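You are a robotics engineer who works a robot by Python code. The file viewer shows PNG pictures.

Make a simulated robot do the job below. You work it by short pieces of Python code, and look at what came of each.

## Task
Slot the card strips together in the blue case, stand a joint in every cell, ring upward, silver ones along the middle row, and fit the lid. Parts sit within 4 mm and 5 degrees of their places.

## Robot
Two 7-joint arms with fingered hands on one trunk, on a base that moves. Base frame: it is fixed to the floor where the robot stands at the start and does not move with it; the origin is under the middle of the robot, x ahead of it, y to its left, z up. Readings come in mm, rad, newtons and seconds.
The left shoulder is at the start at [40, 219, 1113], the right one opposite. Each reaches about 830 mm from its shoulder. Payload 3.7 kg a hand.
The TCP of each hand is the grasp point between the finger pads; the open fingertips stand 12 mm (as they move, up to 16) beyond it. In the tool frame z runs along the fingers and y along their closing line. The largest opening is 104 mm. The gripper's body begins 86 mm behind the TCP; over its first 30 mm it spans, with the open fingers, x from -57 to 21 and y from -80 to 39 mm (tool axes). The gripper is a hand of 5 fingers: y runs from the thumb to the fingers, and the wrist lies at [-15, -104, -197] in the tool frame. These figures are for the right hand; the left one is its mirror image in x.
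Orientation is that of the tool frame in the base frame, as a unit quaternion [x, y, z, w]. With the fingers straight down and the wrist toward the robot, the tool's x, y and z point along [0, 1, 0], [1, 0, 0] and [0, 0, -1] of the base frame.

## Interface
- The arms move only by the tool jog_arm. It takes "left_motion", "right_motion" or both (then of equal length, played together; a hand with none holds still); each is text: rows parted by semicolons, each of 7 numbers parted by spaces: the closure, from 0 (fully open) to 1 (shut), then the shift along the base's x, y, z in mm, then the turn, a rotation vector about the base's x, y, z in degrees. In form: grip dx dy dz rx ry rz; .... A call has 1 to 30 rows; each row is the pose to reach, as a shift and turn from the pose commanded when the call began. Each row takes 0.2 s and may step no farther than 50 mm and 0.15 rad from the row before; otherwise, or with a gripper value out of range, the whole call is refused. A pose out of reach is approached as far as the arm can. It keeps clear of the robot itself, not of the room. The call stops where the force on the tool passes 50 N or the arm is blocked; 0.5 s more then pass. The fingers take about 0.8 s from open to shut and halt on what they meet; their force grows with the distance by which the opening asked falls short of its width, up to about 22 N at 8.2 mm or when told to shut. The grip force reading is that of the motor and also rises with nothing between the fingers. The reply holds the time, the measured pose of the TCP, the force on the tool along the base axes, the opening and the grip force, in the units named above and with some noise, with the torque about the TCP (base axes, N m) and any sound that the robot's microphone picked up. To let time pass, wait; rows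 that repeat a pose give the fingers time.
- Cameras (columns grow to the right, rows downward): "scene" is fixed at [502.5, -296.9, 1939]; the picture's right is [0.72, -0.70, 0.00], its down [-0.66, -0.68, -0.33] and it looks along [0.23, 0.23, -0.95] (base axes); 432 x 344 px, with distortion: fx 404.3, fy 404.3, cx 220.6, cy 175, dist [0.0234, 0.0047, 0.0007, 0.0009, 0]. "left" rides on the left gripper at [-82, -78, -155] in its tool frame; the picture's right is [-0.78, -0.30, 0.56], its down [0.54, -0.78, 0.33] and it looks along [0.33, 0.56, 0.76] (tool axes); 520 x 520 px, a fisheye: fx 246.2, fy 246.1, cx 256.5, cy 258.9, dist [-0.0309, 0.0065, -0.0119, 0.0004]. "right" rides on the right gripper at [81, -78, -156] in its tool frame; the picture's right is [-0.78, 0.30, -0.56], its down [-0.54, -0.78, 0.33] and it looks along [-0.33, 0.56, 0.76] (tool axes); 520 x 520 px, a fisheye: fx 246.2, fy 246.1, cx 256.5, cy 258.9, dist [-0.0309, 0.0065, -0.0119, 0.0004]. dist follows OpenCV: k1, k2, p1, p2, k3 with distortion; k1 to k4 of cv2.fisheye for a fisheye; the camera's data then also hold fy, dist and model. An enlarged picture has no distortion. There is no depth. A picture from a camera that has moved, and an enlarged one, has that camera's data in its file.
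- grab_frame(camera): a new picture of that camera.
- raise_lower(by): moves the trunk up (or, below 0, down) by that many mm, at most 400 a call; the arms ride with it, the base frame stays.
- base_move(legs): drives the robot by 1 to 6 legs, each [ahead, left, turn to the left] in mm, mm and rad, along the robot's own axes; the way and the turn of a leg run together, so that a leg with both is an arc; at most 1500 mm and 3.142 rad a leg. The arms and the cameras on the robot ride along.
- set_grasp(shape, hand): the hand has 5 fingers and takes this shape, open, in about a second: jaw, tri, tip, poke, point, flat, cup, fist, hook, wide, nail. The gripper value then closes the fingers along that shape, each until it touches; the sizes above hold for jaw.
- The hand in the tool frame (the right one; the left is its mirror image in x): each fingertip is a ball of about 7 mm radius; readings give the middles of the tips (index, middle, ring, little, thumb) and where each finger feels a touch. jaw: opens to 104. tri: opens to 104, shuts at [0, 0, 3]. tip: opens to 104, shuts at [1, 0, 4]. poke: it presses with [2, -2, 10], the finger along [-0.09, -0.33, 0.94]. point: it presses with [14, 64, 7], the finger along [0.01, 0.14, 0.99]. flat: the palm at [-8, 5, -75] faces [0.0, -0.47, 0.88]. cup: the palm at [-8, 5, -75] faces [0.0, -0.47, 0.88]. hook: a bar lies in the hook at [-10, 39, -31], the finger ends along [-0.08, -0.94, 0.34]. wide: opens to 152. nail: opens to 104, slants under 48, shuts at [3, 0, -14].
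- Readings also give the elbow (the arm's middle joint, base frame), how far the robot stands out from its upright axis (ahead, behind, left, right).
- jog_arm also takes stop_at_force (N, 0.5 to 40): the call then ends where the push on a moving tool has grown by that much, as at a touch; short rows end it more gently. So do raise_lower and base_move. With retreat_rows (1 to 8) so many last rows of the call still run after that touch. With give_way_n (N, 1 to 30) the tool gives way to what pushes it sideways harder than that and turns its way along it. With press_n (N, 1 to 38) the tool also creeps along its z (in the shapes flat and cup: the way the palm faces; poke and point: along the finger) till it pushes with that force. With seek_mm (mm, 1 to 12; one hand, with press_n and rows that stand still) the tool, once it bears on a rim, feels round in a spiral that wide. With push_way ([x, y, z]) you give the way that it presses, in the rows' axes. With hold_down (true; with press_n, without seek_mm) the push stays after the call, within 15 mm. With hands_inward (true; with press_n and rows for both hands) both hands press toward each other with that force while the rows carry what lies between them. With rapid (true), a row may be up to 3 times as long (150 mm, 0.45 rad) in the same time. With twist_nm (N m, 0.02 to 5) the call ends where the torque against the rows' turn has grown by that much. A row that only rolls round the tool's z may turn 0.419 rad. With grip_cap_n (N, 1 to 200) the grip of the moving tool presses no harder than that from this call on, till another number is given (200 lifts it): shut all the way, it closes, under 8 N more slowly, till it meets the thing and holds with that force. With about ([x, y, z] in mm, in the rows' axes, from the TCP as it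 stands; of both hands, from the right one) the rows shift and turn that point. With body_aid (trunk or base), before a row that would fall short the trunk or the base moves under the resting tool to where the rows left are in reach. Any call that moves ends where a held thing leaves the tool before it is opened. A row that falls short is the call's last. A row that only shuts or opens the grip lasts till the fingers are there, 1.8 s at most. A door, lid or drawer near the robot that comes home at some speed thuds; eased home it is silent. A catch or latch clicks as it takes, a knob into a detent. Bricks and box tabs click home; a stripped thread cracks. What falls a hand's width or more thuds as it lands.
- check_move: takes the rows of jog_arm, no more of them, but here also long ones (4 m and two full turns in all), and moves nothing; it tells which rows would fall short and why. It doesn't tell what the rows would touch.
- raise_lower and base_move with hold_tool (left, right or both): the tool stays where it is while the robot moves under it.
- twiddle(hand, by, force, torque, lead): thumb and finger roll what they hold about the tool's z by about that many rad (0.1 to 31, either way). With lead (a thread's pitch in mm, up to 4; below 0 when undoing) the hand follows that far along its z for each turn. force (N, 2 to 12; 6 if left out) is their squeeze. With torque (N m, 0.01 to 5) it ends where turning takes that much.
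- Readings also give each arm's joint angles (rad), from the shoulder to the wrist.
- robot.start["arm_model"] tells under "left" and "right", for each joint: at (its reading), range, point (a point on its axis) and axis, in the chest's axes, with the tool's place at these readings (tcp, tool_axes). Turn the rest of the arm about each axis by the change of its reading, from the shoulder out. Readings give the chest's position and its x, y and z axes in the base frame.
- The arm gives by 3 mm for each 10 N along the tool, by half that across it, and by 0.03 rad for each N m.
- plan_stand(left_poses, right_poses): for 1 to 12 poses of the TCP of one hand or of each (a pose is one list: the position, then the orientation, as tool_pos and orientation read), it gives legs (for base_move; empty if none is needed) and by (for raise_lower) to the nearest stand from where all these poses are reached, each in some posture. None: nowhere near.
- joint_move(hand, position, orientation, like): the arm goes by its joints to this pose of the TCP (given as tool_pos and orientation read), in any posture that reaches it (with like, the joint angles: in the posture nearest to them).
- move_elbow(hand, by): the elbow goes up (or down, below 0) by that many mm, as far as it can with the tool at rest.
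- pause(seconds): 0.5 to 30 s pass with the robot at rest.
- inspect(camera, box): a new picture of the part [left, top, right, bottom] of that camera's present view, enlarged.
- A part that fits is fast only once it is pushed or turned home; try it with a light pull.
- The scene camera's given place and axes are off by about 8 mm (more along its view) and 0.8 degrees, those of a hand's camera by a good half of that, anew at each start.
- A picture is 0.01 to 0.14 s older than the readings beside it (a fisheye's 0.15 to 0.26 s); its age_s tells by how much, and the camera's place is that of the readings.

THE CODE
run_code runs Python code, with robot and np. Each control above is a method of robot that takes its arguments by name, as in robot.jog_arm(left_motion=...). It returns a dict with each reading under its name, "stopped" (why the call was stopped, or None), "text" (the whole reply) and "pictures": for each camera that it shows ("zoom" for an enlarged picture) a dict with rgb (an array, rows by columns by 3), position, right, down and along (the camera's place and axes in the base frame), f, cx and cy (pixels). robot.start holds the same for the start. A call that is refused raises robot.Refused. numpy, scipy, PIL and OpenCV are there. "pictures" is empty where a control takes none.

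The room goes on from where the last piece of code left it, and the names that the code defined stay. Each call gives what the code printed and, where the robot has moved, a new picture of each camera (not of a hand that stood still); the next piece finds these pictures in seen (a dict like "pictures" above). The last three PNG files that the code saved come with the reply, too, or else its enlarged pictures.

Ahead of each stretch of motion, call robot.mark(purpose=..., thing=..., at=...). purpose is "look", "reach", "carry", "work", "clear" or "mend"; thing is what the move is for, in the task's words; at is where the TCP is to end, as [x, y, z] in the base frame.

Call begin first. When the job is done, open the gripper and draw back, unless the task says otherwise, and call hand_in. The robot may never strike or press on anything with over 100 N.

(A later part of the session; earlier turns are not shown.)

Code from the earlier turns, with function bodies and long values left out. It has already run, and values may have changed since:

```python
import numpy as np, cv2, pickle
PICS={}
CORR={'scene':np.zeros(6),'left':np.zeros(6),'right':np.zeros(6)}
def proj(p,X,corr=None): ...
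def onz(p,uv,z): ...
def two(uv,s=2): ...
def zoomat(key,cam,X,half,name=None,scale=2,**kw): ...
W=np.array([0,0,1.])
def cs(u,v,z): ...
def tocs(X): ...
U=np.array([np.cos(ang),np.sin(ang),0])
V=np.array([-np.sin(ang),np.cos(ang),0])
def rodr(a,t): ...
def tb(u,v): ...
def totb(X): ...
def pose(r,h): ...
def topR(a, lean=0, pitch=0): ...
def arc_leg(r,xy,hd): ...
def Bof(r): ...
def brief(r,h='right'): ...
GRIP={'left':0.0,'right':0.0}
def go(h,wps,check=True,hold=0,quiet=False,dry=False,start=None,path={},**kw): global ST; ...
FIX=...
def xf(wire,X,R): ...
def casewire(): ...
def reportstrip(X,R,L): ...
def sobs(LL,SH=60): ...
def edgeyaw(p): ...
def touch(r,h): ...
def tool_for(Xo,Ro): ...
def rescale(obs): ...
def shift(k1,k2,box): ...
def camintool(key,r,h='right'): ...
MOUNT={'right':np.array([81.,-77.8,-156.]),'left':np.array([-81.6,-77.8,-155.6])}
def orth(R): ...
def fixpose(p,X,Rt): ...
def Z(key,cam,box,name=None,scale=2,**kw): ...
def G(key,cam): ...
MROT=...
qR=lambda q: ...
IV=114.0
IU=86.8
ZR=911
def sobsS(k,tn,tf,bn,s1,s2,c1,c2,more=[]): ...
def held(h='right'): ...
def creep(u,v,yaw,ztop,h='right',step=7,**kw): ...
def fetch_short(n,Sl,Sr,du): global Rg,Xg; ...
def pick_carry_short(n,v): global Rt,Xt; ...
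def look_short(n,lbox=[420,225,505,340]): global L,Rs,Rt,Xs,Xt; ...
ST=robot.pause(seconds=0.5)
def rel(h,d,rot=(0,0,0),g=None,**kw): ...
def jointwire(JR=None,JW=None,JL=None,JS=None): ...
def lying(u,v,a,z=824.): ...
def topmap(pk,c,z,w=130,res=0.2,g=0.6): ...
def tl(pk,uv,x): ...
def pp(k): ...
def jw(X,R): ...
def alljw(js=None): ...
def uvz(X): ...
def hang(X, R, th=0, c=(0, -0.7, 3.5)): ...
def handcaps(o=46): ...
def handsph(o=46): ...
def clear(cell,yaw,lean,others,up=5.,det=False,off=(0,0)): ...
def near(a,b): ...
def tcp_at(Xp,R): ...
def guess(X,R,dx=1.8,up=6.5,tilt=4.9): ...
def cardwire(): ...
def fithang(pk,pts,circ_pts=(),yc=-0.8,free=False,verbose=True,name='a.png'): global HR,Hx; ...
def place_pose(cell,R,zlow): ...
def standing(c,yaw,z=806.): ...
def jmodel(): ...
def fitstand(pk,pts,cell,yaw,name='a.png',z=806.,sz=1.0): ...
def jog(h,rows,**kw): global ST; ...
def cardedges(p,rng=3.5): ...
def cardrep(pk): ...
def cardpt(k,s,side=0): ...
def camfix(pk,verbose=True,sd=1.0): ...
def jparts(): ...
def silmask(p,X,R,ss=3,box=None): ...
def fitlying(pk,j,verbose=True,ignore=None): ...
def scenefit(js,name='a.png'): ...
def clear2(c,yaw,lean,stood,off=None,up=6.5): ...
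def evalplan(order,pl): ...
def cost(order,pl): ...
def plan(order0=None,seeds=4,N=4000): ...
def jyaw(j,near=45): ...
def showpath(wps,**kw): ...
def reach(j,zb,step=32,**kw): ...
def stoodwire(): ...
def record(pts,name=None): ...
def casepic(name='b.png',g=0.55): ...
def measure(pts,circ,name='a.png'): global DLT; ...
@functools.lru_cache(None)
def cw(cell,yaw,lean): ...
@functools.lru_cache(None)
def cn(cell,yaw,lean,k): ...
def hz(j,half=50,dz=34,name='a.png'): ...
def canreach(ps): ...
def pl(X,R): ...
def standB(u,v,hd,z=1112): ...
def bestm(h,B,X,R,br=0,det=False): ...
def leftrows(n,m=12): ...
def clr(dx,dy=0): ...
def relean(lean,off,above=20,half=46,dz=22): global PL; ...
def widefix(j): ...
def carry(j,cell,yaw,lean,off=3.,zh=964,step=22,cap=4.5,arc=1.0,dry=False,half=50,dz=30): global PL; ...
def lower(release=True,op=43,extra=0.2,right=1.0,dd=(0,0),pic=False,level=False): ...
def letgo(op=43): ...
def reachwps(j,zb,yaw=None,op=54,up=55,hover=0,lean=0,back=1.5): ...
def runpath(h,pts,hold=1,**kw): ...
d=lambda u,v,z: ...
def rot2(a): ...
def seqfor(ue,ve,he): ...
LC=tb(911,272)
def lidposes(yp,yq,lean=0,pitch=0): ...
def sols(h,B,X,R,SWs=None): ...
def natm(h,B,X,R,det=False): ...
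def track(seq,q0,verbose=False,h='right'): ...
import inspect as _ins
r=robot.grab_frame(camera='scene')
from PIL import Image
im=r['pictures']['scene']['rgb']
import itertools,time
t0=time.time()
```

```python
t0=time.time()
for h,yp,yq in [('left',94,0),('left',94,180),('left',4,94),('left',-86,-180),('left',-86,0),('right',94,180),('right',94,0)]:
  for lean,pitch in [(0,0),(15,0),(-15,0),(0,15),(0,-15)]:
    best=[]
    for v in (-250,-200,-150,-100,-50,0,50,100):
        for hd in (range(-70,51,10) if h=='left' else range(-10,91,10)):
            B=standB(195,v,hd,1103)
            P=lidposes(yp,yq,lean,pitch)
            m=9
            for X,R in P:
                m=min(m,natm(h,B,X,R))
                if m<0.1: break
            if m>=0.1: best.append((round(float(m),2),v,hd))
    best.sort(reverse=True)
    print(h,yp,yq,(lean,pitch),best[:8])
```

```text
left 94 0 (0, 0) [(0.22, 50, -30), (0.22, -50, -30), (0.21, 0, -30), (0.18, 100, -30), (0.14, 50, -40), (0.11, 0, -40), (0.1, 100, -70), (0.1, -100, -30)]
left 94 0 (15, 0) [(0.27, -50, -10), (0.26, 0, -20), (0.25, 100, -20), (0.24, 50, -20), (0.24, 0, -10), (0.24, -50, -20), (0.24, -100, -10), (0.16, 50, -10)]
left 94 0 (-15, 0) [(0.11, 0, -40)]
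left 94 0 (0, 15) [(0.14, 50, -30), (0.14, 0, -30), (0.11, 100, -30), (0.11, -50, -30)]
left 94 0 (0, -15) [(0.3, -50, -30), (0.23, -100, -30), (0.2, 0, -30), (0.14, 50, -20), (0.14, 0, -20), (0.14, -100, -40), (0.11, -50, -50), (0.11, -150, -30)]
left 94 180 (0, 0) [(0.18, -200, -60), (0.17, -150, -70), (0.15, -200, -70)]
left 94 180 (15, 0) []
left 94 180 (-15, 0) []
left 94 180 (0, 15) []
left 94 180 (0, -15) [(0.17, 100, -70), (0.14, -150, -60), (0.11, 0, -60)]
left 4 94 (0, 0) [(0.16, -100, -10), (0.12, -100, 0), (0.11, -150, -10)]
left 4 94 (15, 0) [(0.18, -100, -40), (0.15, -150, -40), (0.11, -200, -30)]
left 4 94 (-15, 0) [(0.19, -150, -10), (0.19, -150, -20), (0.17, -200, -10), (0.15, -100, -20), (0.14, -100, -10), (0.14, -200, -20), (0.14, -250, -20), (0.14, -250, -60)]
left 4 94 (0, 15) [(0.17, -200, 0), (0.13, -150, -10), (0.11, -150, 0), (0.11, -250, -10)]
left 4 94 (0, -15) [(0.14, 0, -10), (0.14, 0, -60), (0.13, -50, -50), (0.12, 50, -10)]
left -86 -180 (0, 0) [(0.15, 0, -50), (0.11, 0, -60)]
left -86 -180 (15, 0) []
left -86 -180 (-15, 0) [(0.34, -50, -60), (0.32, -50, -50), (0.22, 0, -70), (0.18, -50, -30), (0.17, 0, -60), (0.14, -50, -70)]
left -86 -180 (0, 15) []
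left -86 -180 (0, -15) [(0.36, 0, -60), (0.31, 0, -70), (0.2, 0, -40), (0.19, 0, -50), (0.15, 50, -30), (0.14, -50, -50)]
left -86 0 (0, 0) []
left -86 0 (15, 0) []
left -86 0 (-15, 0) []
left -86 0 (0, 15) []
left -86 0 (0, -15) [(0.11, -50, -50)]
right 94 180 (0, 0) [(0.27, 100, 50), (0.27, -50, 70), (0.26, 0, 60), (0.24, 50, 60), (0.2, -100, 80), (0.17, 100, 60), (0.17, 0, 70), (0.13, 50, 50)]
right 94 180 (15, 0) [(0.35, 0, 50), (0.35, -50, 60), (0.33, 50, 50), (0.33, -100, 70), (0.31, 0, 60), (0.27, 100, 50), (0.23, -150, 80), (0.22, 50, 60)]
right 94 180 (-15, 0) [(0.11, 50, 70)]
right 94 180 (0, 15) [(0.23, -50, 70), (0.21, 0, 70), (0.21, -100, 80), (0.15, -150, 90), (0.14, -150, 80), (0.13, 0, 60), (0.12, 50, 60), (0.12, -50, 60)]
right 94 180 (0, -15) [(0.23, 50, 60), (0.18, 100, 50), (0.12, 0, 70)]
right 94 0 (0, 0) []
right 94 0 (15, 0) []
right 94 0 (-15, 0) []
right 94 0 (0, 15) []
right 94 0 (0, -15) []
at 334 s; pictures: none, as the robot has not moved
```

```python
Xl,Rl=pose(ST,'left'); print(uvz(Xl),np.degrees(np.arctan2(Rl[:,1]@V,Rl[:,1]@U)))
B0=Bof(ST)
def ride(B0,B1,X,R):
    Rz=rodr([0,0,1],B1[2]-B0[2]); return Rz@(X-np.array([B0[0],B0[1],B0[3]]))+np.array([B1[0],B1[1],B1[3]]),Rz@R
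def yawof(R): return np.degrees(np.arctan2(R[:,1]@V,R[:,1]@U))
LCc=tb(911,272)
for (u,v,hd,z) in [(195,-50,-30,1103),(195,-20,-30,1103),(195,-50,-25,1103),(195,-50,-30,1160)]:
    B=standB(u,v,hd,z); X0,R0=ride(B0,B,Xl,Rl); y0=yawof(R0)
    print('stand',u,v,hd,z,'left hand at',uvz(X0).round(),round(y0))
    seq=[(B,X0*(1-f)+(LCc+920*W)*f,topR(y0+(94-y0)*f)) for f in np.linspace(0,1,7)]
    seq+=[(B,LCc+826*W,topR(94)),(B,LCc+960*W,topR(94))]
    seq+=[(B,LCc*(1-f)+cs(0,0,0)*f+960*W,topR(94-94*f)) for f in np.linspace(0.15,1,6)]+[(B,cs(0,0,928),topR(0))]
    track(seq,ST['left_joint angles'],True,'left')
```

```text
[ 330.   174.1 1032. ] 61.53889413632739
stand 195 -50 -30 1103 left hand at [ 661.  -38. 1032.] -10
[ 661.  -38. 1032.] [1.87, 1.07, -1.39, 2.3, 1.32, -1.79, 1.49] 0.21 [ 612.  275. 1157.] dq 0.12
[ 703.   14. 1013.] [2.14, 1.17, -1.8, 2.25, 1.28, -1.74, 1.64] 0.26 [ 586.  307. 1177.] dq 0.41
[744.  65. 994.] [2.32, 1.2, -2.12, 2.14, 1.24, -1.72, 1.77] 0.29 [ 572.  320. 1186.] dq 0.32
[786. 117. 976.] [2.34, 1.2, -2.25, 1.96, 1.21, -1.74, 1.88] 0.27 [ 571.  323. 1183.] dq 0.17
[828. 169. 957.] [2.26, 1.18, -2.28, 1.72, 1.21, -1.74, 1.97] 0.26 [ 579.  315. 1178.] dq 0.24
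[869. 220. 939.] [2.14, 1.11, -2.29, 1.39, 1.27, -1.72, 2.04] 0.27 [ 596.  294. 1175.] dq 0.33
[911. 272. 920.] [1.93, 0.97, -2.26, 0.9, 1.39, -1.68, 2.01] 0.3 [ 624.  248. 1159.] dq 0.50
[911. 272. 826.] [1.71, 0.94, -2.26, 0.85, 1.45, -1.5, 2.09] 0.3 [ 634.  236. 1118.] dq 0.22
[911. 272. 960.] [2.0, 0.96, -2.26, 0.87, 1.37, -1.75, 1.95] 0.26 [ 622.  247. 1174.] dq 0.29
[871. 217. 960.] [2.16, 1.07, -2.28, 1.34, 1.31, -1.77, 2.04] 0.24 [ 599.  284. 1184.] dq 0.47
[827. 154. 960.] [2.23, 1.12, -2.27, 1.69, 1.28, -1.77, 2.07] 0.23 [ 589.  298. 1187.] dq 0.35
[782.  92. 960.] [2.25, 1.09, -2.24, 1.93, 1.27, -1.75, 2.07] 0.26 [ 590.  293. 1194.] dq 0.25
[737.  29. 960.] [2.25, 1.01, -2.2, 2.11, 1.29, -1.68, 2.07] 0.32 [ 597.  272. 1210.] dq 0.18
[692. -34. 960.] [2.22, 0.89, -2.12, 2.22, 1.29, -1.61, 2.05] 0.29 [ 609.  237. 1223.] dq 0.12
[647. -96. 960.] [2.17, 0.74, -2.03, 2.27, 1.29, -1.53, 2.01] 0.24 [ 619.  191. 1236.] dq 0.15
[647. -96. 928.] [2.09, 0.73, -2.06, 2.29, 1.19, -1.52, 2.07] 0.22 [ 628.  184. 1219.] dq 0.10
stand 195 -20 -30 1103 left hand at [ 661.   -8. 1032.] -10
[ 661.   -8. 1032.] [1.87, 1.07, -1.39, 2.3, 1.32, -1.79, 1.49] 0.21 [ 612.  305. 1157.] dq 0.12
[ 703.   39. 1013.] [2.12, 1.15, -1.78, 2.24, 1.28, -1.75, 1.65] 0.26 [ 590.  332. 1176.] dq 0.39
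[744.  85. 994.] [2.34, 1.15, -2.16, 2.13, 1.26, -1.7, 1.8] 0.31 [ 576.  341. 1196.] dq 0.38
[786. 132. 976.] [2.33, 1.15, -2.26, 1.95, 1.24, -1.72, 1.92] 0.29 [ 578.  340. 1193.] dq 0.17
[828. 179. 957.] [2.24, 1.12, -2.28, 1.71, 1.25, -1.74, 2.02] 0.27 [ 587.  331. 1187.] dq 0.24
[869. 225. 939.] [2.08, 1.07, -2.23, 1.39, 1.29, -1.74, 2.08] 0.26 [ 604.  310. 1174.] dq 0.32
[911. 272. 920.] [1.91, 0.92, -2.24, 0.91, 1.41, -1.71, 2.06] 0.3 [ 630.  265. 1160.] dq 0.48
[911. 272. 826.] [1.71, 0.89, -2.25, 0.86, 1.46, -1.53, 2.14] 0.31 [ 639.  252. 1119.] dq 0.20
[911. 272. 960.] [2.01, 0.9, -2.28, 0.89, 1.43, -1.76, 2.01] 0.25 [ 626.  262. 1179.] dq 0.30
[871. 217. 960.] [2.14, 1.0, -2.28, 1.33, 1.36, -1.77, 2.1] 0.23 [ 608.  295. 1190.] dq 0.44
[827. 154. 960.] [2.24, 1.01, -2.32, 1.66, 1.35, -1.74, 2.13] 0.25 [ 599.  303. 1204.] dq 0.33
[782.  92. 960.] [2.25, 0.98, -2.27, 1.9, 1.34, -1.71, 2.14] 0.29 [ 600.  294. 1213.] dq 0.23
[737.  29. 960.] [2.25, 0.89, -2.23, 2.06, 1.35, -1.64, 2.13] 0.34 [ 606.  269. 1228.] dq 0.16
[692. -34. 960.] [2.23, 0.76, -2.15, 2.16, 1.34, -1.56, 2.1] 0.36 [ 613.  232. 1242.] dq 0.12
[647. -96. 960.] [2.2, 0.62, -2.07, 2.19, 1.33, -1.48, 2.05] 0.32 [ 616.  186. 1253.] dq 0.15
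[647. -96. 928.] [2.12, 0.6, -2.1, 2.21, 1.24, -1.46, 2.11] 0.31 [ 625.  177. 1237.] dq 0.09
stand 195 -50 -25 1103 left hand at [ 658.    3. 1032.] -5
[ 658.    3. 1032.] [1.87, 1.07, -1.39, 2.3, 1.32, -1.79, 1.49] 0.21 [ 582.  310. 1157.] dq 0.12
[ 700.   48. 1013.] [2.1, 1.14, -1.77, 2.22, 1.27, -1.74, 1.63] 0.27 [ 561.  331. 1176.] dq 0.37
[742.  92. 994.] [2.21, 1.14, -2.02, 2.09, 1.23, -1.72, 1.76] 0.29 [ 554.  336. 1185.] dq 0.25
[785. 137. 976.] [2.25, 1.11, -2.19, 1.9, 1.23, -1.7, 1.89] 0.31 [ 556.  330. 1192.] dq 0.19
[827. 182. 957.] [2.15, 1.07, -2.2, 1.64, 1.24, -1.71, 1.97] 0.3 [ 569.  317. 1185.] dq 0.26
[869. 227. 939.] [2.03, 0.98, -2.21, 1.3, 1.31, -1.69, 2.02] 0.32 [ 590.  289. 1178.] dq 0.35
[911. 272. 920.] [1.82, 0.81, -2.16, 0.75, 1.39, -1.68, 1.95] 0.33 [ 620.  236. 1150.] dq 0.55
[911. 272. 826.] [1.62, 0.78, -2.14, 0.69, 1.42, -1.52, 2.02] 0.42 [ 627.  225. 1104.] dq 0.20
[911. 272. 960.] [1.92, 0.78, -2.25, 0.73, 1.45, -1.71, 1.9] 0.3 [ 617.  230. 1173.] dq 0.30
[871. 217. 960.] [2.08, 0.91, -2.26, 1.25, 1.37, -1.72, 2.03] 0.29 [ 593.  274. 1193.] dq 0.52
[827. 154. 960.] [2.16, 0.96, -2.25, 1.6, 1.33, -1.71, 2.07] 0.3 [ 581.  290. 1202.] dq 0.36
[782.  92. 960.] [2.2, 0.94, -2.22, 1.86, 1.32, -1.67, 2.07] 0.33 [ 580.  286. 1211.] dq 0.25
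[737.  29. 960.] [2.18, 0.88, -2.14, 2.04, 1.3, -1.64, 2.05] 0.37 [ 587.  269. 1218.] dq 0.18
[692. -34. 960.] [2.17, 0.77, -2.08, 2.15, 1.3, -1.56, 2.03] 0.36 [ 595.  236. 1231.] dq 0.11
[647. -96. 960.] [2.15, 0.63, -2.01, 2.2, 1.3, -1.47, 1.98] 0.31 [ 602.  193. 1244.] dq 0.14
[647. -96. 928.] [2.08, 0.62, -2.05, 2.22, 1.21, -1.46, 2.04] 0.3 [ 611.  186. 1227.] dq 0.09
stand 195 -50 -30 1160 left hand at [ 661.  -38. 1089.] -10
[ 661.  -38. 1089.] [1.87, 1.07, -1.39, 2.3, 1.32, -1.79, 1.49] 0.21 [ 612.  275. 1214.] dq 0.12
[ 703.   14. 1061.] [2.01, 1.18, -1.69, 2.26, 1.24, -1.77, 1.64] 0.24 [ 591.  306. 1217.] dq 0.29
[ 744.   65. 1032.] [2.25, 1.21, -2.1, 2.16, 1.2, -1.71, 1.8] 0.3 [ 575.  321. 1233.] dq 0.42
[ 786.  117. 1004.] [2.23, 1.23, -2.21, 1.98, 1.15, -1.71, 1.92] 0.3 [ 575.  324. 1225.] dq 0.17
[828. 169. 976.] [2.11, 1.21, -2.2, 1.74, 1.15, -1.7, 2.02] 0.3 [ 584.  316. 1215.] dq 0.25
[869. 220. 948.] [1.97, 1.14, -2.19, 1.4, 1.22, -1.66, 2.09] 0.34 [ 601.  294. 1207.] dq 0.34
[911. 272. 920.] [1.76, 0.98, -2.16, 0.88, 1.35, -1.6, 2.06] 0.4 [ 629.  247. 1185.] dq 0.52
[911. 272. 826.] [1.51, 0.9, -2.13, 0.74, 1.41, -1.43, 2.09] 0.43 [ 638.  223. 1136.] dq 0.25
[911. 272. 960.] [1.83, 1.0, -2.11, 0.9, 1.3, -1.69, 2.01] 0.31 [ 626.  252. 1198.] dq 0.32
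[871. 217. 960.] [1.98, 1.11, -2.19, 1.36, 1.25, -1.7, 2.11] 0.3 [ 605.  286. 1212.] dq 0.46
[827. 154. 960.] [2.09, 1.13, -2.27, 1.7, 1.22, -1.68, 2.15] 0.3 [ 596.  296. 1224.] dq 0.35
[782.  92. 960.] [2.11, 1.1, -2.26, 1.95, 1.18, -1.66, 2.16] 0.31 [ 599.  289. 1231.] dq 0.25
[737.  29. 960.] [2.12, 1.0, -2.25, 2.13, 1.17, -1.6, 2.17] 0.31 [ 609.  264. 1246.] dq 0.18
[692. -34. 960.] [2.1, 0.87, -2.2, 2.24, 1.15, -1.54, 2.16] 0.27 [ 622.  225. 1260.] dq 0.14
[647. -96. 960.] [2.07, 0.7, -2.14, 2.29, 1.13, -1.47, 2.13] 0.22 [ 631.  174. 1272.] dq 0.16
[647. -96. 928.] [1.98, 0.69, -2.17, 2.28, 1.03, -1.46, 2.18] 0.23 [ 639.  165. 1252.] dq 0.10
at 334 s; pictures: none, as the robot has not moved
```

```python
mid=(188,-200,0); end=(197,-60,-26)
leg1=arc_leg(ST,tb(mid[0],mid[1])[:2],np.radians(mid[2]+13.87))
Xm=tb(mid[0],mid[1]); leg2=arc_leg({'robot x, y, heading':[Xm[0],Xm[1],np.radians(mid[2]+13.87)]},tb(end[0],end[1])[:2],np.radians(end[2]+13.87))
print(leg1,leg2)
B=standB(*end,1103); X0,R0=ride(B0,B,Xl,Rl); y0=yawof(R0)
seq=[(B,X0*(1-f)+(LCc+920*W)*f,topR(y0+(94-y0)*f)) for f in np.linspace(0,1,7)]
seq+=[(B,LCc+826*W,topR(94)),(B,LCc+960*W,topR(94))]
seq+=[(B,LCc*(1-f)+cs(0,0,0)*f+960*W,topR(94-94*f)) for f in np.linspace(0.15,1,6)]+[(B,cs(0,0,928),topR(0))]
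ms=track(seq,ST['left_joint angles'],False,'left'); print(ms)
# sweep check of elbow / base
x,y,th=ST['robot x, y, heading']; El=np.array(ST['left_elbow']); vm=-1e9; um=0
for a,l,tn in (leg1,leg2):
    for f in np.linspace(0.1,1,10):
        t=tn*f; S_,C_=np.sin(t)/tn,(1-np.cos(t))/tn; aa,ll=a*S_-l*C_,a*C_+l*S_
        Bk=(x+aa*np.cos(th)-ll*np.sin(th),y+aa*np.sin(th)+ll*np.cos(th),th+t,1103.3)
        vm=max(vm,totb(ride(B0,Bk,El,Rl)[0])[1]); um=max(um,totb(np.array([Bk[0],Bk[1],0]))[0])
    x,y,th=Bk[:3]
print('max elbow v',vm,'max base u',um)
assert min(ms)>0.18 and vm<325 and um<202
robot.mark(purpose='reach',thing='lid',at=[float(v) for v in X0])
ST=robot.base_move(legs=[leg1,leg2]); STAND=2
print(ST['text'])
print(totb(np.r_[ST['robot x, y, heading'][:2],0]),np.degrees(ST['robot x, y, heading'][2])-13.87)
```

```text
[21.533363478633373, 70.74604962420412, -0.7259228327483864] [-22.91996607549265, 139.63133339289786, -0.45378560551852565]
[0.21, 0.27, 0.29, 0.31, 0.3, 0.31, 0.32, 0.35, 0.29, 0.27, 0.28, 0.31, 0.37, 0.32, 0.27, 0.25]
max elbow v 300.24811630669103 max base u 196.99999999999997
time: 338.0
left_tool_pos: [650.2, 140.0, 1033.0]
left_orientation: [0.659, 0.752, -0.001, 0.001]
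left_wrist_force: [0.5, -0.6, -0.4]
left_moment: [0.02, -0.01, 0.0]
left_opening: 103.9
left_grasp_force: 0.1
left_shape: tip
left_fingertips: [[-2.1, 57.9, 2.0], [9.4, -2.8, -47.3], [24.6, -6.6, -55.1], [35.7, -8.6, -61.1], [-0.7, -60.0, 2.1]]
left_joint angles: [1.768, 1.063, -1.271, 2.311, 1.3, -1.845, 1.48]
left_elbow: [511.2, 417.2, 1143.6]
right_tool_pos: [815.9, -288.3, 1001.2]
right_orientation: [0.494, 0.869, 0.001, 0.0]
right_wrist_force: [-0.4, -0.1, -0.4]
right_moment: [-0.01, 0.01, -0.02]
right_opening: 69.6
right_grasp_force: 0.0
right_shape: tip
right_fingertips: [[0.1, 41.9, 3.4], [-8.6, -3.6, -46.4], [-24.9, -6.6, -55.2], [-35.7, -7.8, -61.8], [0.5, -43.4, 3.5]]
right_joint angles: [1.614, 0.469, -1.286, 1.002, 1.588, -1.215, -0.241]
right_elbow: [454.1, -420.4, 1125.1]
trunk travel left (down, up): [-342.0, 130.0]
robot x, y, heading: [204.8, -9.6, -0.218]
stands out: [714.0, 378.0, 555.0, 417.0]
chest position: [208.6, -11.2, 1103.7]
chest axes: [[0.9764, -0.2158, -0.0021], [0.2158, 0.9764, -0.001], [0.0023, 0.0005, 1.0]]
[196.5 -58.4] -26.360479933851945
at 338 s; pictures: scene, right, left
```

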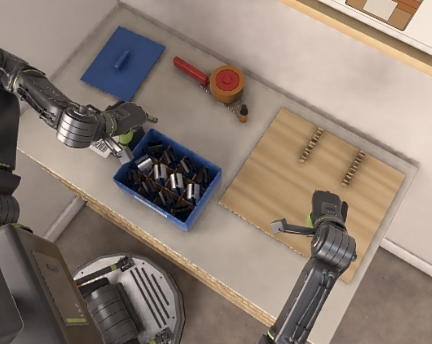

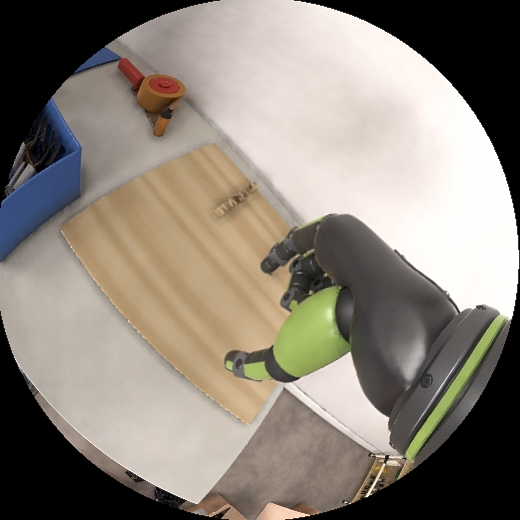

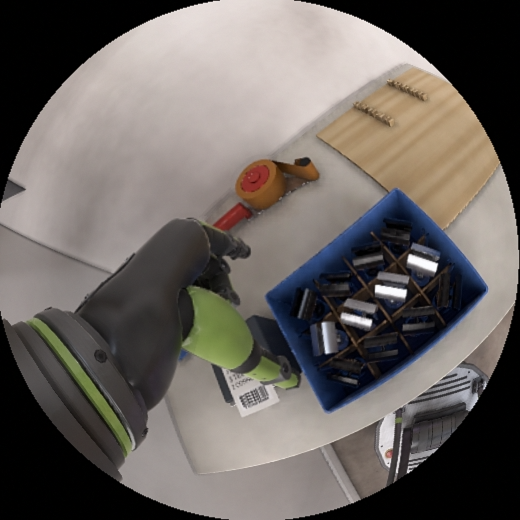

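```python
pk=Z('caseL','left',[250,170,510,430],'a.png',lines=casewire())
zoomat('lidS2','scene',LCc+815*W,50,'b.png')
casepic() if False else None
print(PICS['caseL']['rgb'].shape,PICS['lidS2']['rgb'].shape)
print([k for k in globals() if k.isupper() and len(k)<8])
```

```text
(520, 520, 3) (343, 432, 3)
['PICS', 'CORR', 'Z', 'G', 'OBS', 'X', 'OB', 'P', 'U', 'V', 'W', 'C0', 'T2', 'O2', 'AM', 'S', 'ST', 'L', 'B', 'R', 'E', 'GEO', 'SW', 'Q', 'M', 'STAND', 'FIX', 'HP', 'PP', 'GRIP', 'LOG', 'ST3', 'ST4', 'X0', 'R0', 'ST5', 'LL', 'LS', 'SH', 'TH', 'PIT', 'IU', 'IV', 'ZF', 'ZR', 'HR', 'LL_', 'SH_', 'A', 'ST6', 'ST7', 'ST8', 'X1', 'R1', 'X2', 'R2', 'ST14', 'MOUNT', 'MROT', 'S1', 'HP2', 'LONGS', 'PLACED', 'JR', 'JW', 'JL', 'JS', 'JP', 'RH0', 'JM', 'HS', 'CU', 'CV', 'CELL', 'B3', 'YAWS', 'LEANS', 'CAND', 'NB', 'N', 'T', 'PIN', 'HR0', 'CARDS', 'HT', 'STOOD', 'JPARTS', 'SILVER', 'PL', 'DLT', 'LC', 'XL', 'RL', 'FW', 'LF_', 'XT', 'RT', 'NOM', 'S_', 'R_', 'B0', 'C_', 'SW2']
at 338 s; pictures: a.png, b.png
```

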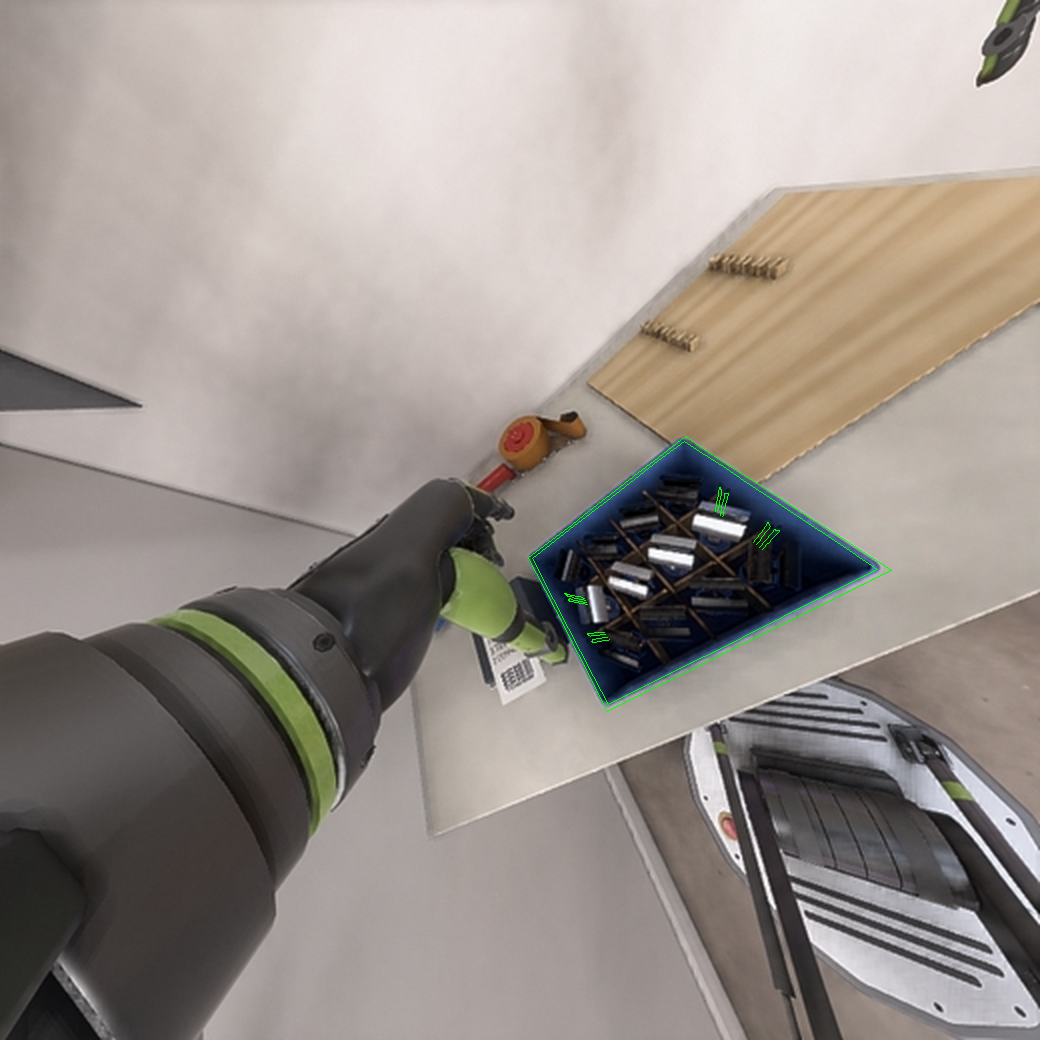

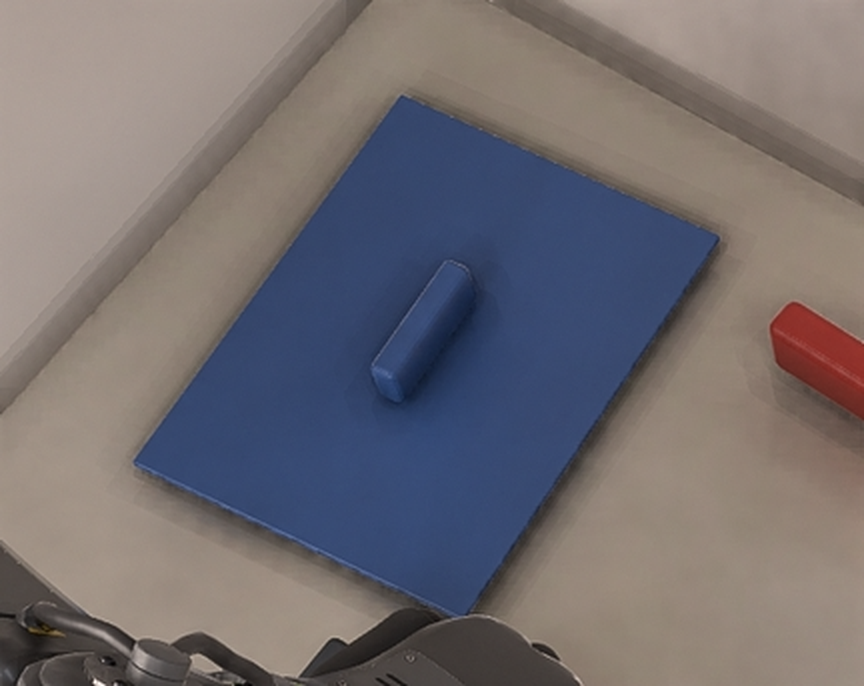

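```python
print('CORR',CORR); print('FIX',FIX); print('MOUNT',MOUNT); print('MROT',MROT)
import dis
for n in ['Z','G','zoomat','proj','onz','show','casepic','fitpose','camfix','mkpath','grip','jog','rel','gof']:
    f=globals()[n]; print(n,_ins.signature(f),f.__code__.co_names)
print({k:(v if k!='rgb' else None) for k,v in PICS['caseL'].items()})
for uv in [(403,96),(719,237),(134,463),(467,614)]:
    print(uvz(onz('lidS2',two(uv),811.5)).round(1))
```

```text
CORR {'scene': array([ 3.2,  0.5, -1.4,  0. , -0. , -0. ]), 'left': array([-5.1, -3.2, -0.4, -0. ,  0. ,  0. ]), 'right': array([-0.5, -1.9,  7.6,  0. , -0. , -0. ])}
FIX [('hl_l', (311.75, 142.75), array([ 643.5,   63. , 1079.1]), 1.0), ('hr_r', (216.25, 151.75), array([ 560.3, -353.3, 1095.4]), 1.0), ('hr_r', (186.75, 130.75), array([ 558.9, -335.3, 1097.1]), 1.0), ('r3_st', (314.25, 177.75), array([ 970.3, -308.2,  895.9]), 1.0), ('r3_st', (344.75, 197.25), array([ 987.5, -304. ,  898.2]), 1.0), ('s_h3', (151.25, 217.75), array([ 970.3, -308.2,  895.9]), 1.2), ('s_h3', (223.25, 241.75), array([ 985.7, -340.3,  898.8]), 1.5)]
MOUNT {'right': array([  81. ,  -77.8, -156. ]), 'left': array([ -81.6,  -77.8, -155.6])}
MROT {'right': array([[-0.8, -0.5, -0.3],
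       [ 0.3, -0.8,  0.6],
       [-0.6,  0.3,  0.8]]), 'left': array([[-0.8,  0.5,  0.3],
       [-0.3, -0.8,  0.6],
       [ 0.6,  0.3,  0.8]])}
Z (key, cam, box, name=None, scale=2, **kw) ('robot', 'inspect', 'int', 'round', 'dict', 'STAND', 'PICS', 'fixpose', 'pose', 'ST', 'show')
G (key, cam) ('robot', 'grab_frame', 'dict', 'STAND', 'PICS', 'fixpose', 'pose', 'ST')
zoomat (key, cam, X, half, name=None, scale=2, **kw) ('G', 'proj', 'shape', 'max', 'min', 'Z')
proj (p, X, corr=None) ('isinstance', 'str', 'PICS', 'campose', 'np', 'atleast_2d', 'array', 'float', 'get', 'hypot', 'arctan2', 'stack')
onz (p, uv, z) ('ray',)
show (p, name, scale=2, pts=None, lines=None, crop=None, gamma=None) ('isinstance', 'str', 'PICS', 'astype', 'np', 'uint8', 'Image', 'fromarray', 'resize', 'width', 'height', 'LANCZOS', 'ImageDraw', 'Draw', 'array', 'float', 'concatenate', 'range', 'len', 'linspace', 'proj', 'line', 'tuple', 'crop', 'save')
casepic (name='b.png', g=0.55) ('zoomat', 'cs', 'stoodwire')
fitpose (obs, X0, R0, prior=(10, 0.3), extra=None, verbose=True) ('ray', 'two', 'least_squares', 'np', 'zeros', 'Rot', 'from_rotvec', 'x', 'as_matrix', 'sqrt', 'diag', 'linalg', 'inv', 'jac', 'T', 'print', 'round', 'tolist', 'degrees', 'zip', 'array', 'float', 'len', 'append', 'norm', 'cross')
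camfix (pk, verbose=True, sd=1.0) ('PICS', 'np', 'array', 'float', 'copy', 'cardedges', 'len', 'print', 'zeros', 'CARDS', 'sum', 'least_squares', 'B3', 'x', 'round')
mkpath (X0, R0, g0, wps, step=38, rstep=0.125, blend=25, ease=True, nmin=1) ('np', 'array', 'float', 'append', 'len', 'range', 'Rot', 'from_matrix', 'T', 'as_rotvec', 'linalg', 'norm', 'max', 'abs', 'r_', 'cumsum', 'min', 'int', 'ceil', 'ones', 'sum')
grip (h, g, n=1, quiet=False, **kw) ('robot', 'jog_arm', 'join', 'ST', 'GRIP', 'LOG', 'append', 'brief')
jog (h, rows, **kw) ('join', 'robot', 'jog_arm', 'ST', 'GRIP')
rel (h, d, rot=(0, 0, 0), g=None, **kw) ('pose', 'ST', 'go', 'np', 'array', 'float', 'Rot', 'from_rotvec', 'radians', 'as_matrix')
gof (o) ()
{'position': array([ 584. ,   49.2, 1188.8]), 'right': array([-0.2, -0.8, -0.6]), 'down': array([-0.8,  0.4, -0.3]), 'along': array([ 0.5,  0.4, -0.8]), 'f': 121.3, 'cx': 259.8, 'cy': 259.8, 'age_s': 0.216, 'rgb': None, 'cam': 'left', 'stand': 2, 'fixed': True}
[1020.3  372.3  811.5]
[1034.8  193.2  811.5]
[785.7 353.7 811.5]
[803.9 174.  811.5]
at 338 s; pictures: none, as the robot has not moved
```

```python
ims=[]
CN={'a':(1,1),'b':(1,-1),'c':(-1,-1),'d':(-1,1)}
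for k,(su,sv) in CN.items():
    zoomat('rimL'+k,'left',cs(su*(IU+2),sv*(IV+2),ZR),28,'t.png',gamma=0.7)
    ims.append(Image.open('t.png').convert('RGB').copy()); print(k,ims[-1].size,PICS['rimL'+k]['f'],PICS['rimL'+k]['position'])
o=Image.new('RGB',(1600,1600))
for i,im in enumerate(ims): o.paste(im.resize((800,800)),((i%2)*800,(i//2)*800))
o.save('a.png')
import os
os.remove('t.png')
```

```text
a (1040, 1040) 1939.8 [ 584.    49.2 1188.8]
b (1040, 1040) 1277.3 [ 584.    49.2 1188.8]
c (1040, 1040) 245.1 [ 584.    49.2 1188.8]
d (1040, 1040) 1135.5 [ 584.    49.2 1188.8]
at 338 s; pictures: a.png
```

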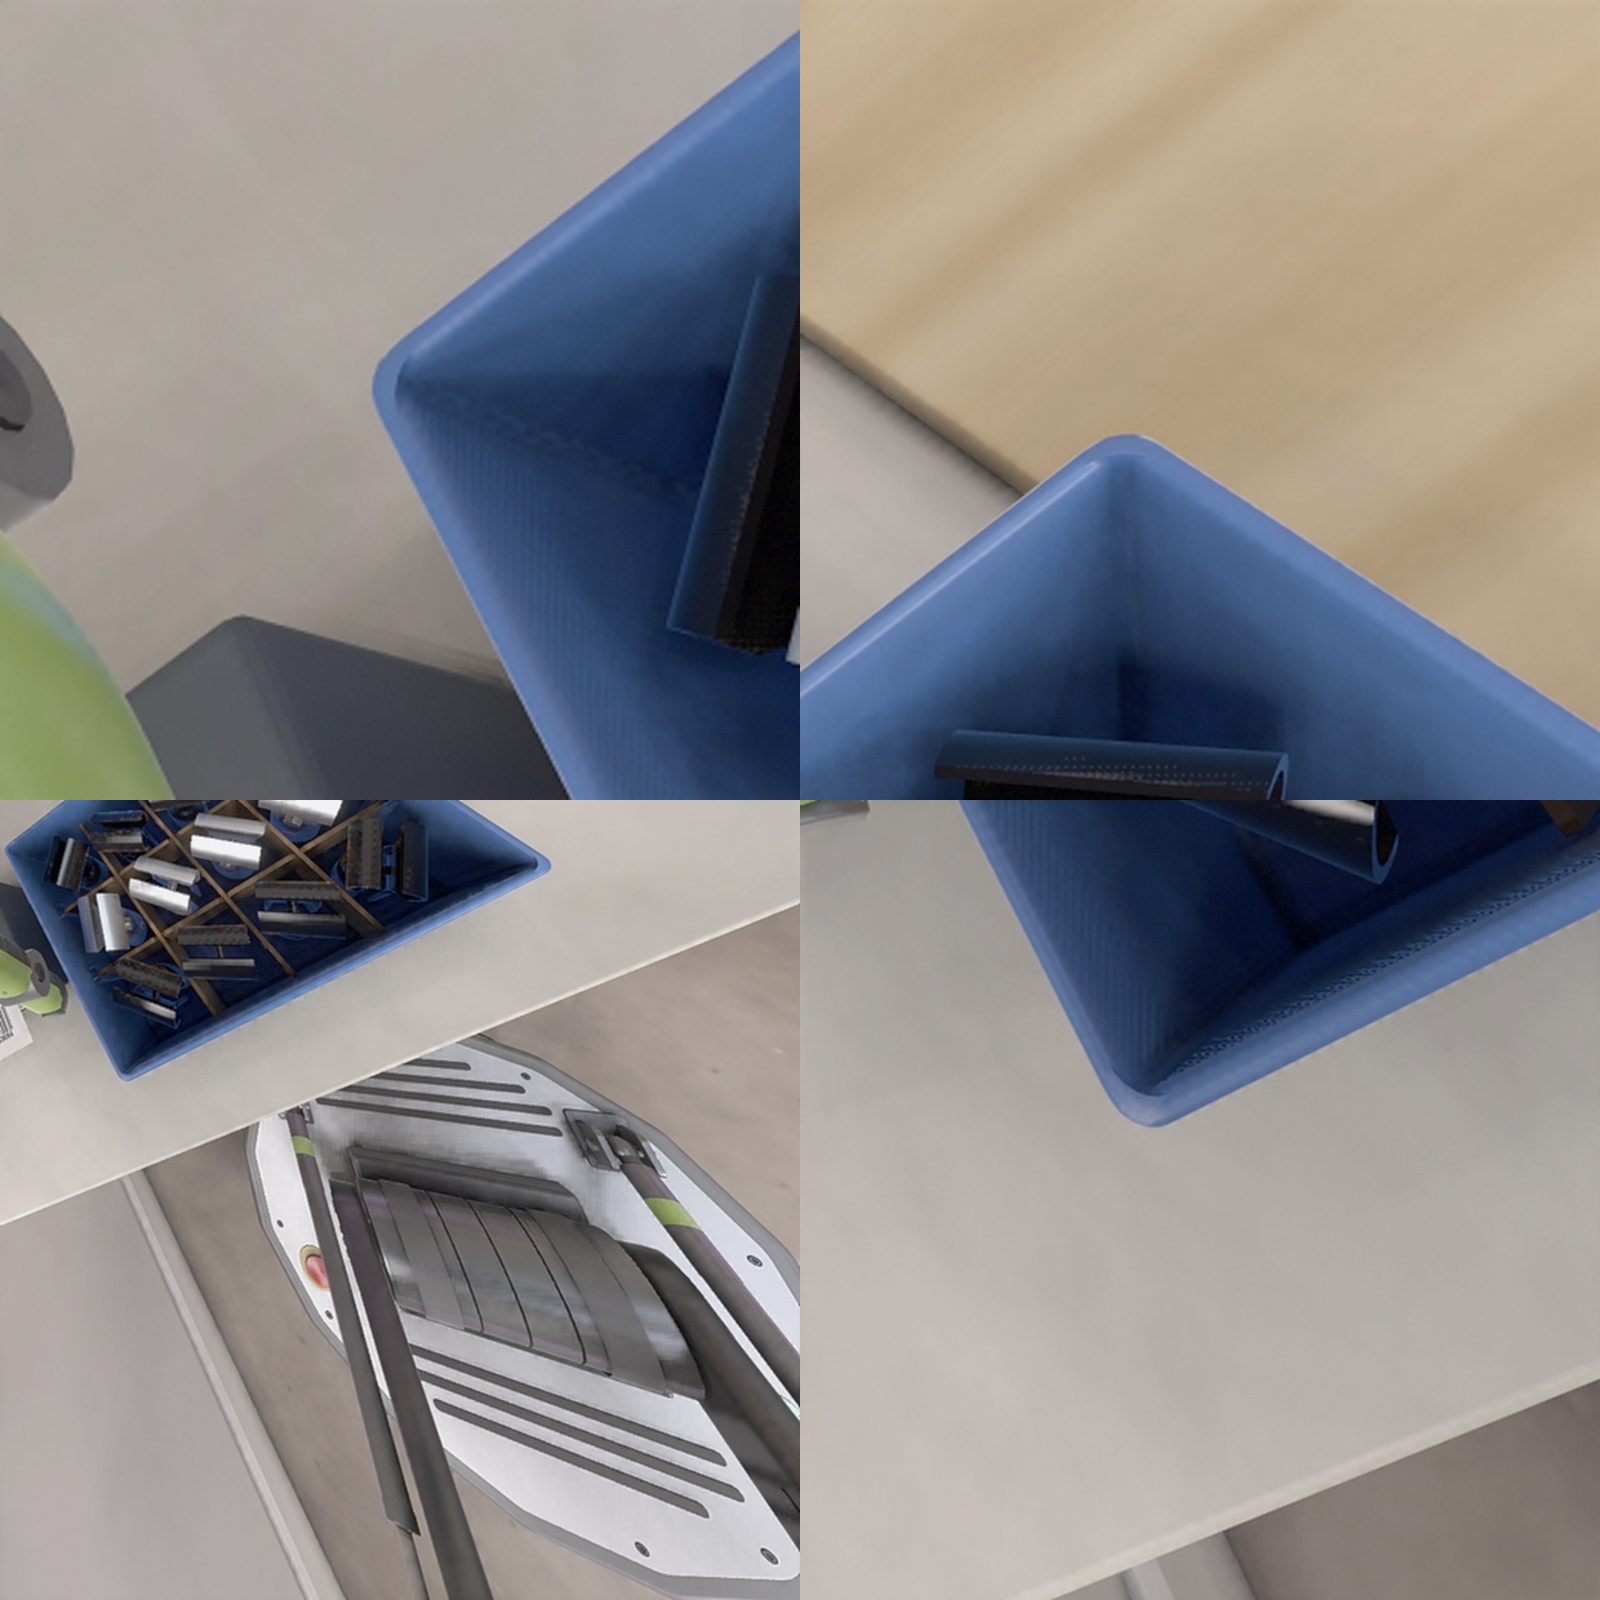

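```python
from scipy.ndimage import map_coordinates, gaussian_filter
from scipy.optimize import least_squares
def blueness(pk):
    a=PICS[pk]['rgb'].astype(float); return gaussian_filter((a[...,2]-a[...,0])/(a[...,2]+a[...,0]+20),0.6)
def edgepts(pk,A,Bq,out,rng=6,n=40,thr=None):
    # blue (inside) to other (outside) along segment A-B, 'out' = outward unit vector; returns pixels
    bl=blueness(pk); Hh,Ww=bl.shape; res=[]
    for f in np.linspace(0,1,n):
        P=A*(1-f)+Bq*f; s=np.linspace(-rng,rng,61); uv=proj(pk,P+s[:,None]*out)
        if uv.min()<2 or uv[:,0].max()>Ww-3 or uv[:,1].max()>Hh-3: continue
        p=map_coordinates(bl,[uv[:,1],uv[:,0]],order=1); o=p[-5:].mean()
        if o>0.06 or p.max()<o+0.15: continue
        k=np.where(p>o+0.12)[0][-1]; ins=p[max(0,k-12):k+1].max(); t=(ins+o)/2
        k=np.where(p>t)[0][-1]
        if k>=60: continue
        w=(p[k]-t)/(p[k]-p[k+1]); res.append(uv[k]*(1-w)+uv[k+1]*w)
    return np.array(res)
def rimmeas(keys,z=ZR-0.7):
    for nm,(a,b,o,ax) in {'far':((1,-1),(1,1),U,0),'near':((-1,-1),(-1,1),-U,0),'left':((-1,1),(1,1),V,1),'right':((-1,-1),(1,-1),-V,1)}.items():
        m=np.array([IU+4,IV+4]); a=np.array(a)*m; b=np.array(b)*m; d=(b-a)/np.linalg.norm(b-a); a=a+8*d; b=b-8*d
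        for pk in keys:
            e=edgepts(pk,cs(*a,z),cs(*b,z),o,n=80)
            if len(e)>3:
                P=np.array([tocs(onz(pk,x,z))[:2] for x in e]); c=np.polyfit(P[:,1-ax],P[:,ax],1)
                print(nm,pk,len(e),'at %.0f: %.2f'%(P[:,1-ax].mean(),np.median(P[:,ax])),'slope deg %.2f'%np.degrees(c[0]),'sd %.2f'%np.std(P[:,ax]-np.polyval(c,P[:,1-ax])))
rimmeas(['rimLa','rimLb','rimLc','rimLd','caseL'])
zoomat('caseS','scene',cs(0,0,880),62,'b.png',gamma=0.7)
rimmeas(['caseS'])
```

```text
far rimLa 18 at 86: 93.96 slope deg 0.03 sd 0.01
far rimLb 15 at -91: 93.77 slope deg -0.13 sd 0.03
far rimLc 20 at 84: 94.18 slope deg -0.06 sd 0.06
far caseL 20 at -45: 93.92 slope deg -0.11 sd 0.10
near rimLc 80 at -0: -88.14 slope deg 0.05 sd 0.05
near rimLd 19 at 85: -88.32 slope deg 0.10 sd 0.01
near caseL 80 at -0: -87.99 slope deg 0.06 sd 0.16
left rimLa 16 at 67: 119.75 slope deg -0.01 sd 0.03
left rimLc 42 at -15: 120.02 slope deg 0.16 sd 0.17
left rimLd 17 at -66: 119.84 slope deg -0.05 sd 0.01
left caseL 39 at -19: 119.94 slope deg 0.08 sd 0.20
right rimLb 27 at 56: -117.74 slope deg -0.04 sd 0.01
right rimLc 14 at -69: -117.60 slope deg -0.13 sd 0.02
right caseL 80 at 0: -118.06 slope deg -0.58 sd 0.18
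far caseS 80 at 0: 91.06 slope deg 0.02 sd 0.05
near caseS 43 at 2: -95.10 slope deg 0.43 sd 0.40
left caseS 41 at -11: 119.32 slope deg 0.37 sd 1.62
at 338 s; pictures: b.png
```

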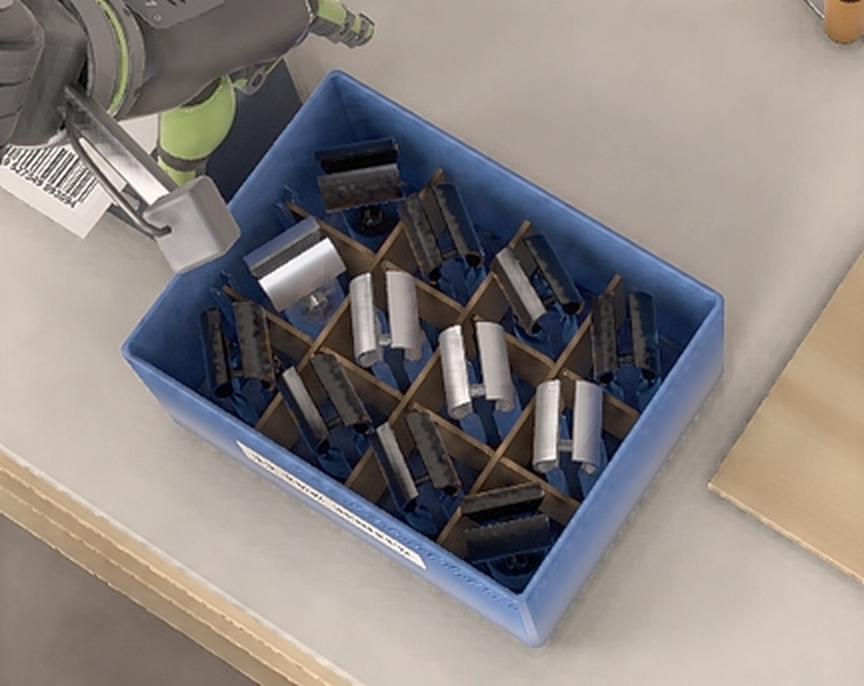

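```python
LCc=tb(911.2,273.3); LYAW=4.6
Xh=LCc+885*W; Rh=topR(LYAW+90)
robot.mark(purpose='reach',thing='lid',at=[float(v) for v in Xh])
ST=robot.set_grasp(shape='tri',hand='left'); GRIP['left']=0
brief(ST,'left')
Xa,Ra=pose(ST,'left')
wps=[(tb(850,190)+965*W,topR(72),0.35,60),(Xh,Rh,0.5)]
r=go('left',wps,hold=2,dry=True)
print(r if isinstance(r,str) else type(r))
```

```text
t 338.9 stopped None | tcp uvz [ 663.2  -21.1 1032.7] case [16.  75.2] yaw -6.3 z-axis [-0.002, -0.001, -1.0] | F [-0.1, 0.3, 0.0] M [-0.03, 0.02, 0.01] open 99.1 gf 0.2
   q [1.77, 1.06, -1.27, 2.31, 1.3, -1.84, 1.48] elbow [ 596.  282. 1144.] chest z 1103.7 tips [[-9.0, 59.4, 2.7], [9.3, 51.6, 5.2], [24.6, -6.6, -55.1], [35.7, -8.6, -61.1], [0.5, -59.3, 2.4]]
CHECK 18 every row is in reach
every row is in reach
at 339 s; pictures: scene, left
```

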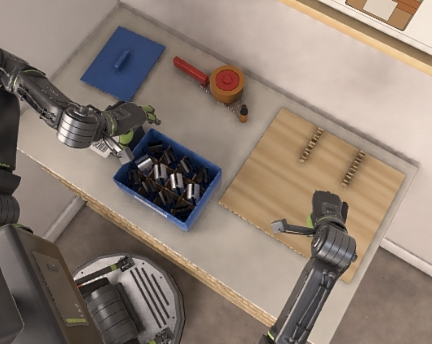

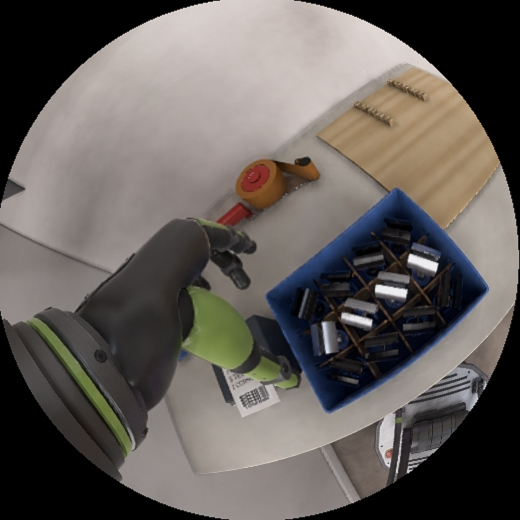

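```python
r=go('left',wps,hold=2)
Z('lidL1','left',[150,130,450,430],'a.png')
G('lidL1w','left')
zoomat('lidS3','scene',LCc+830*W,55,'b.png')
```

```text
t 342.7 stopped None | tcp uvz [910.  272.7 884.3] case [262.8 369. ] yaw 94.5 z-axis [-0.002, 0.002, -1.0] | F [0.8, 0.5, 0.7] M [-0.04, 0.02, 0.0] open 51.6 gf 0.0
   q [1.49, 0.95, -1.48, 0.84, 0.92, -1.81, 1.93] elbow [ 619.  250. 1090.] chest z 1105.4 tips [[-9.2, 32.1, 3.6], [8.9, 33.1, 4.0], [24.6, -6.6, -55.1], [37.0, -7.7, -60.8], [-0.3, -34.2, 2.7]]
   > left_mean force: [0.32, 0.46, -0.04]
   > right_mean force: [-0.14, 0.13, -0.13]
   > left joints allow a turn about the tool's z of: [2.793, -0.175]
   err [-1.  -0.9 -0.7] [0.09, 0.13, -0.05] rows 18
at 343 s; pictures: scene, left, a.png, b.png
```

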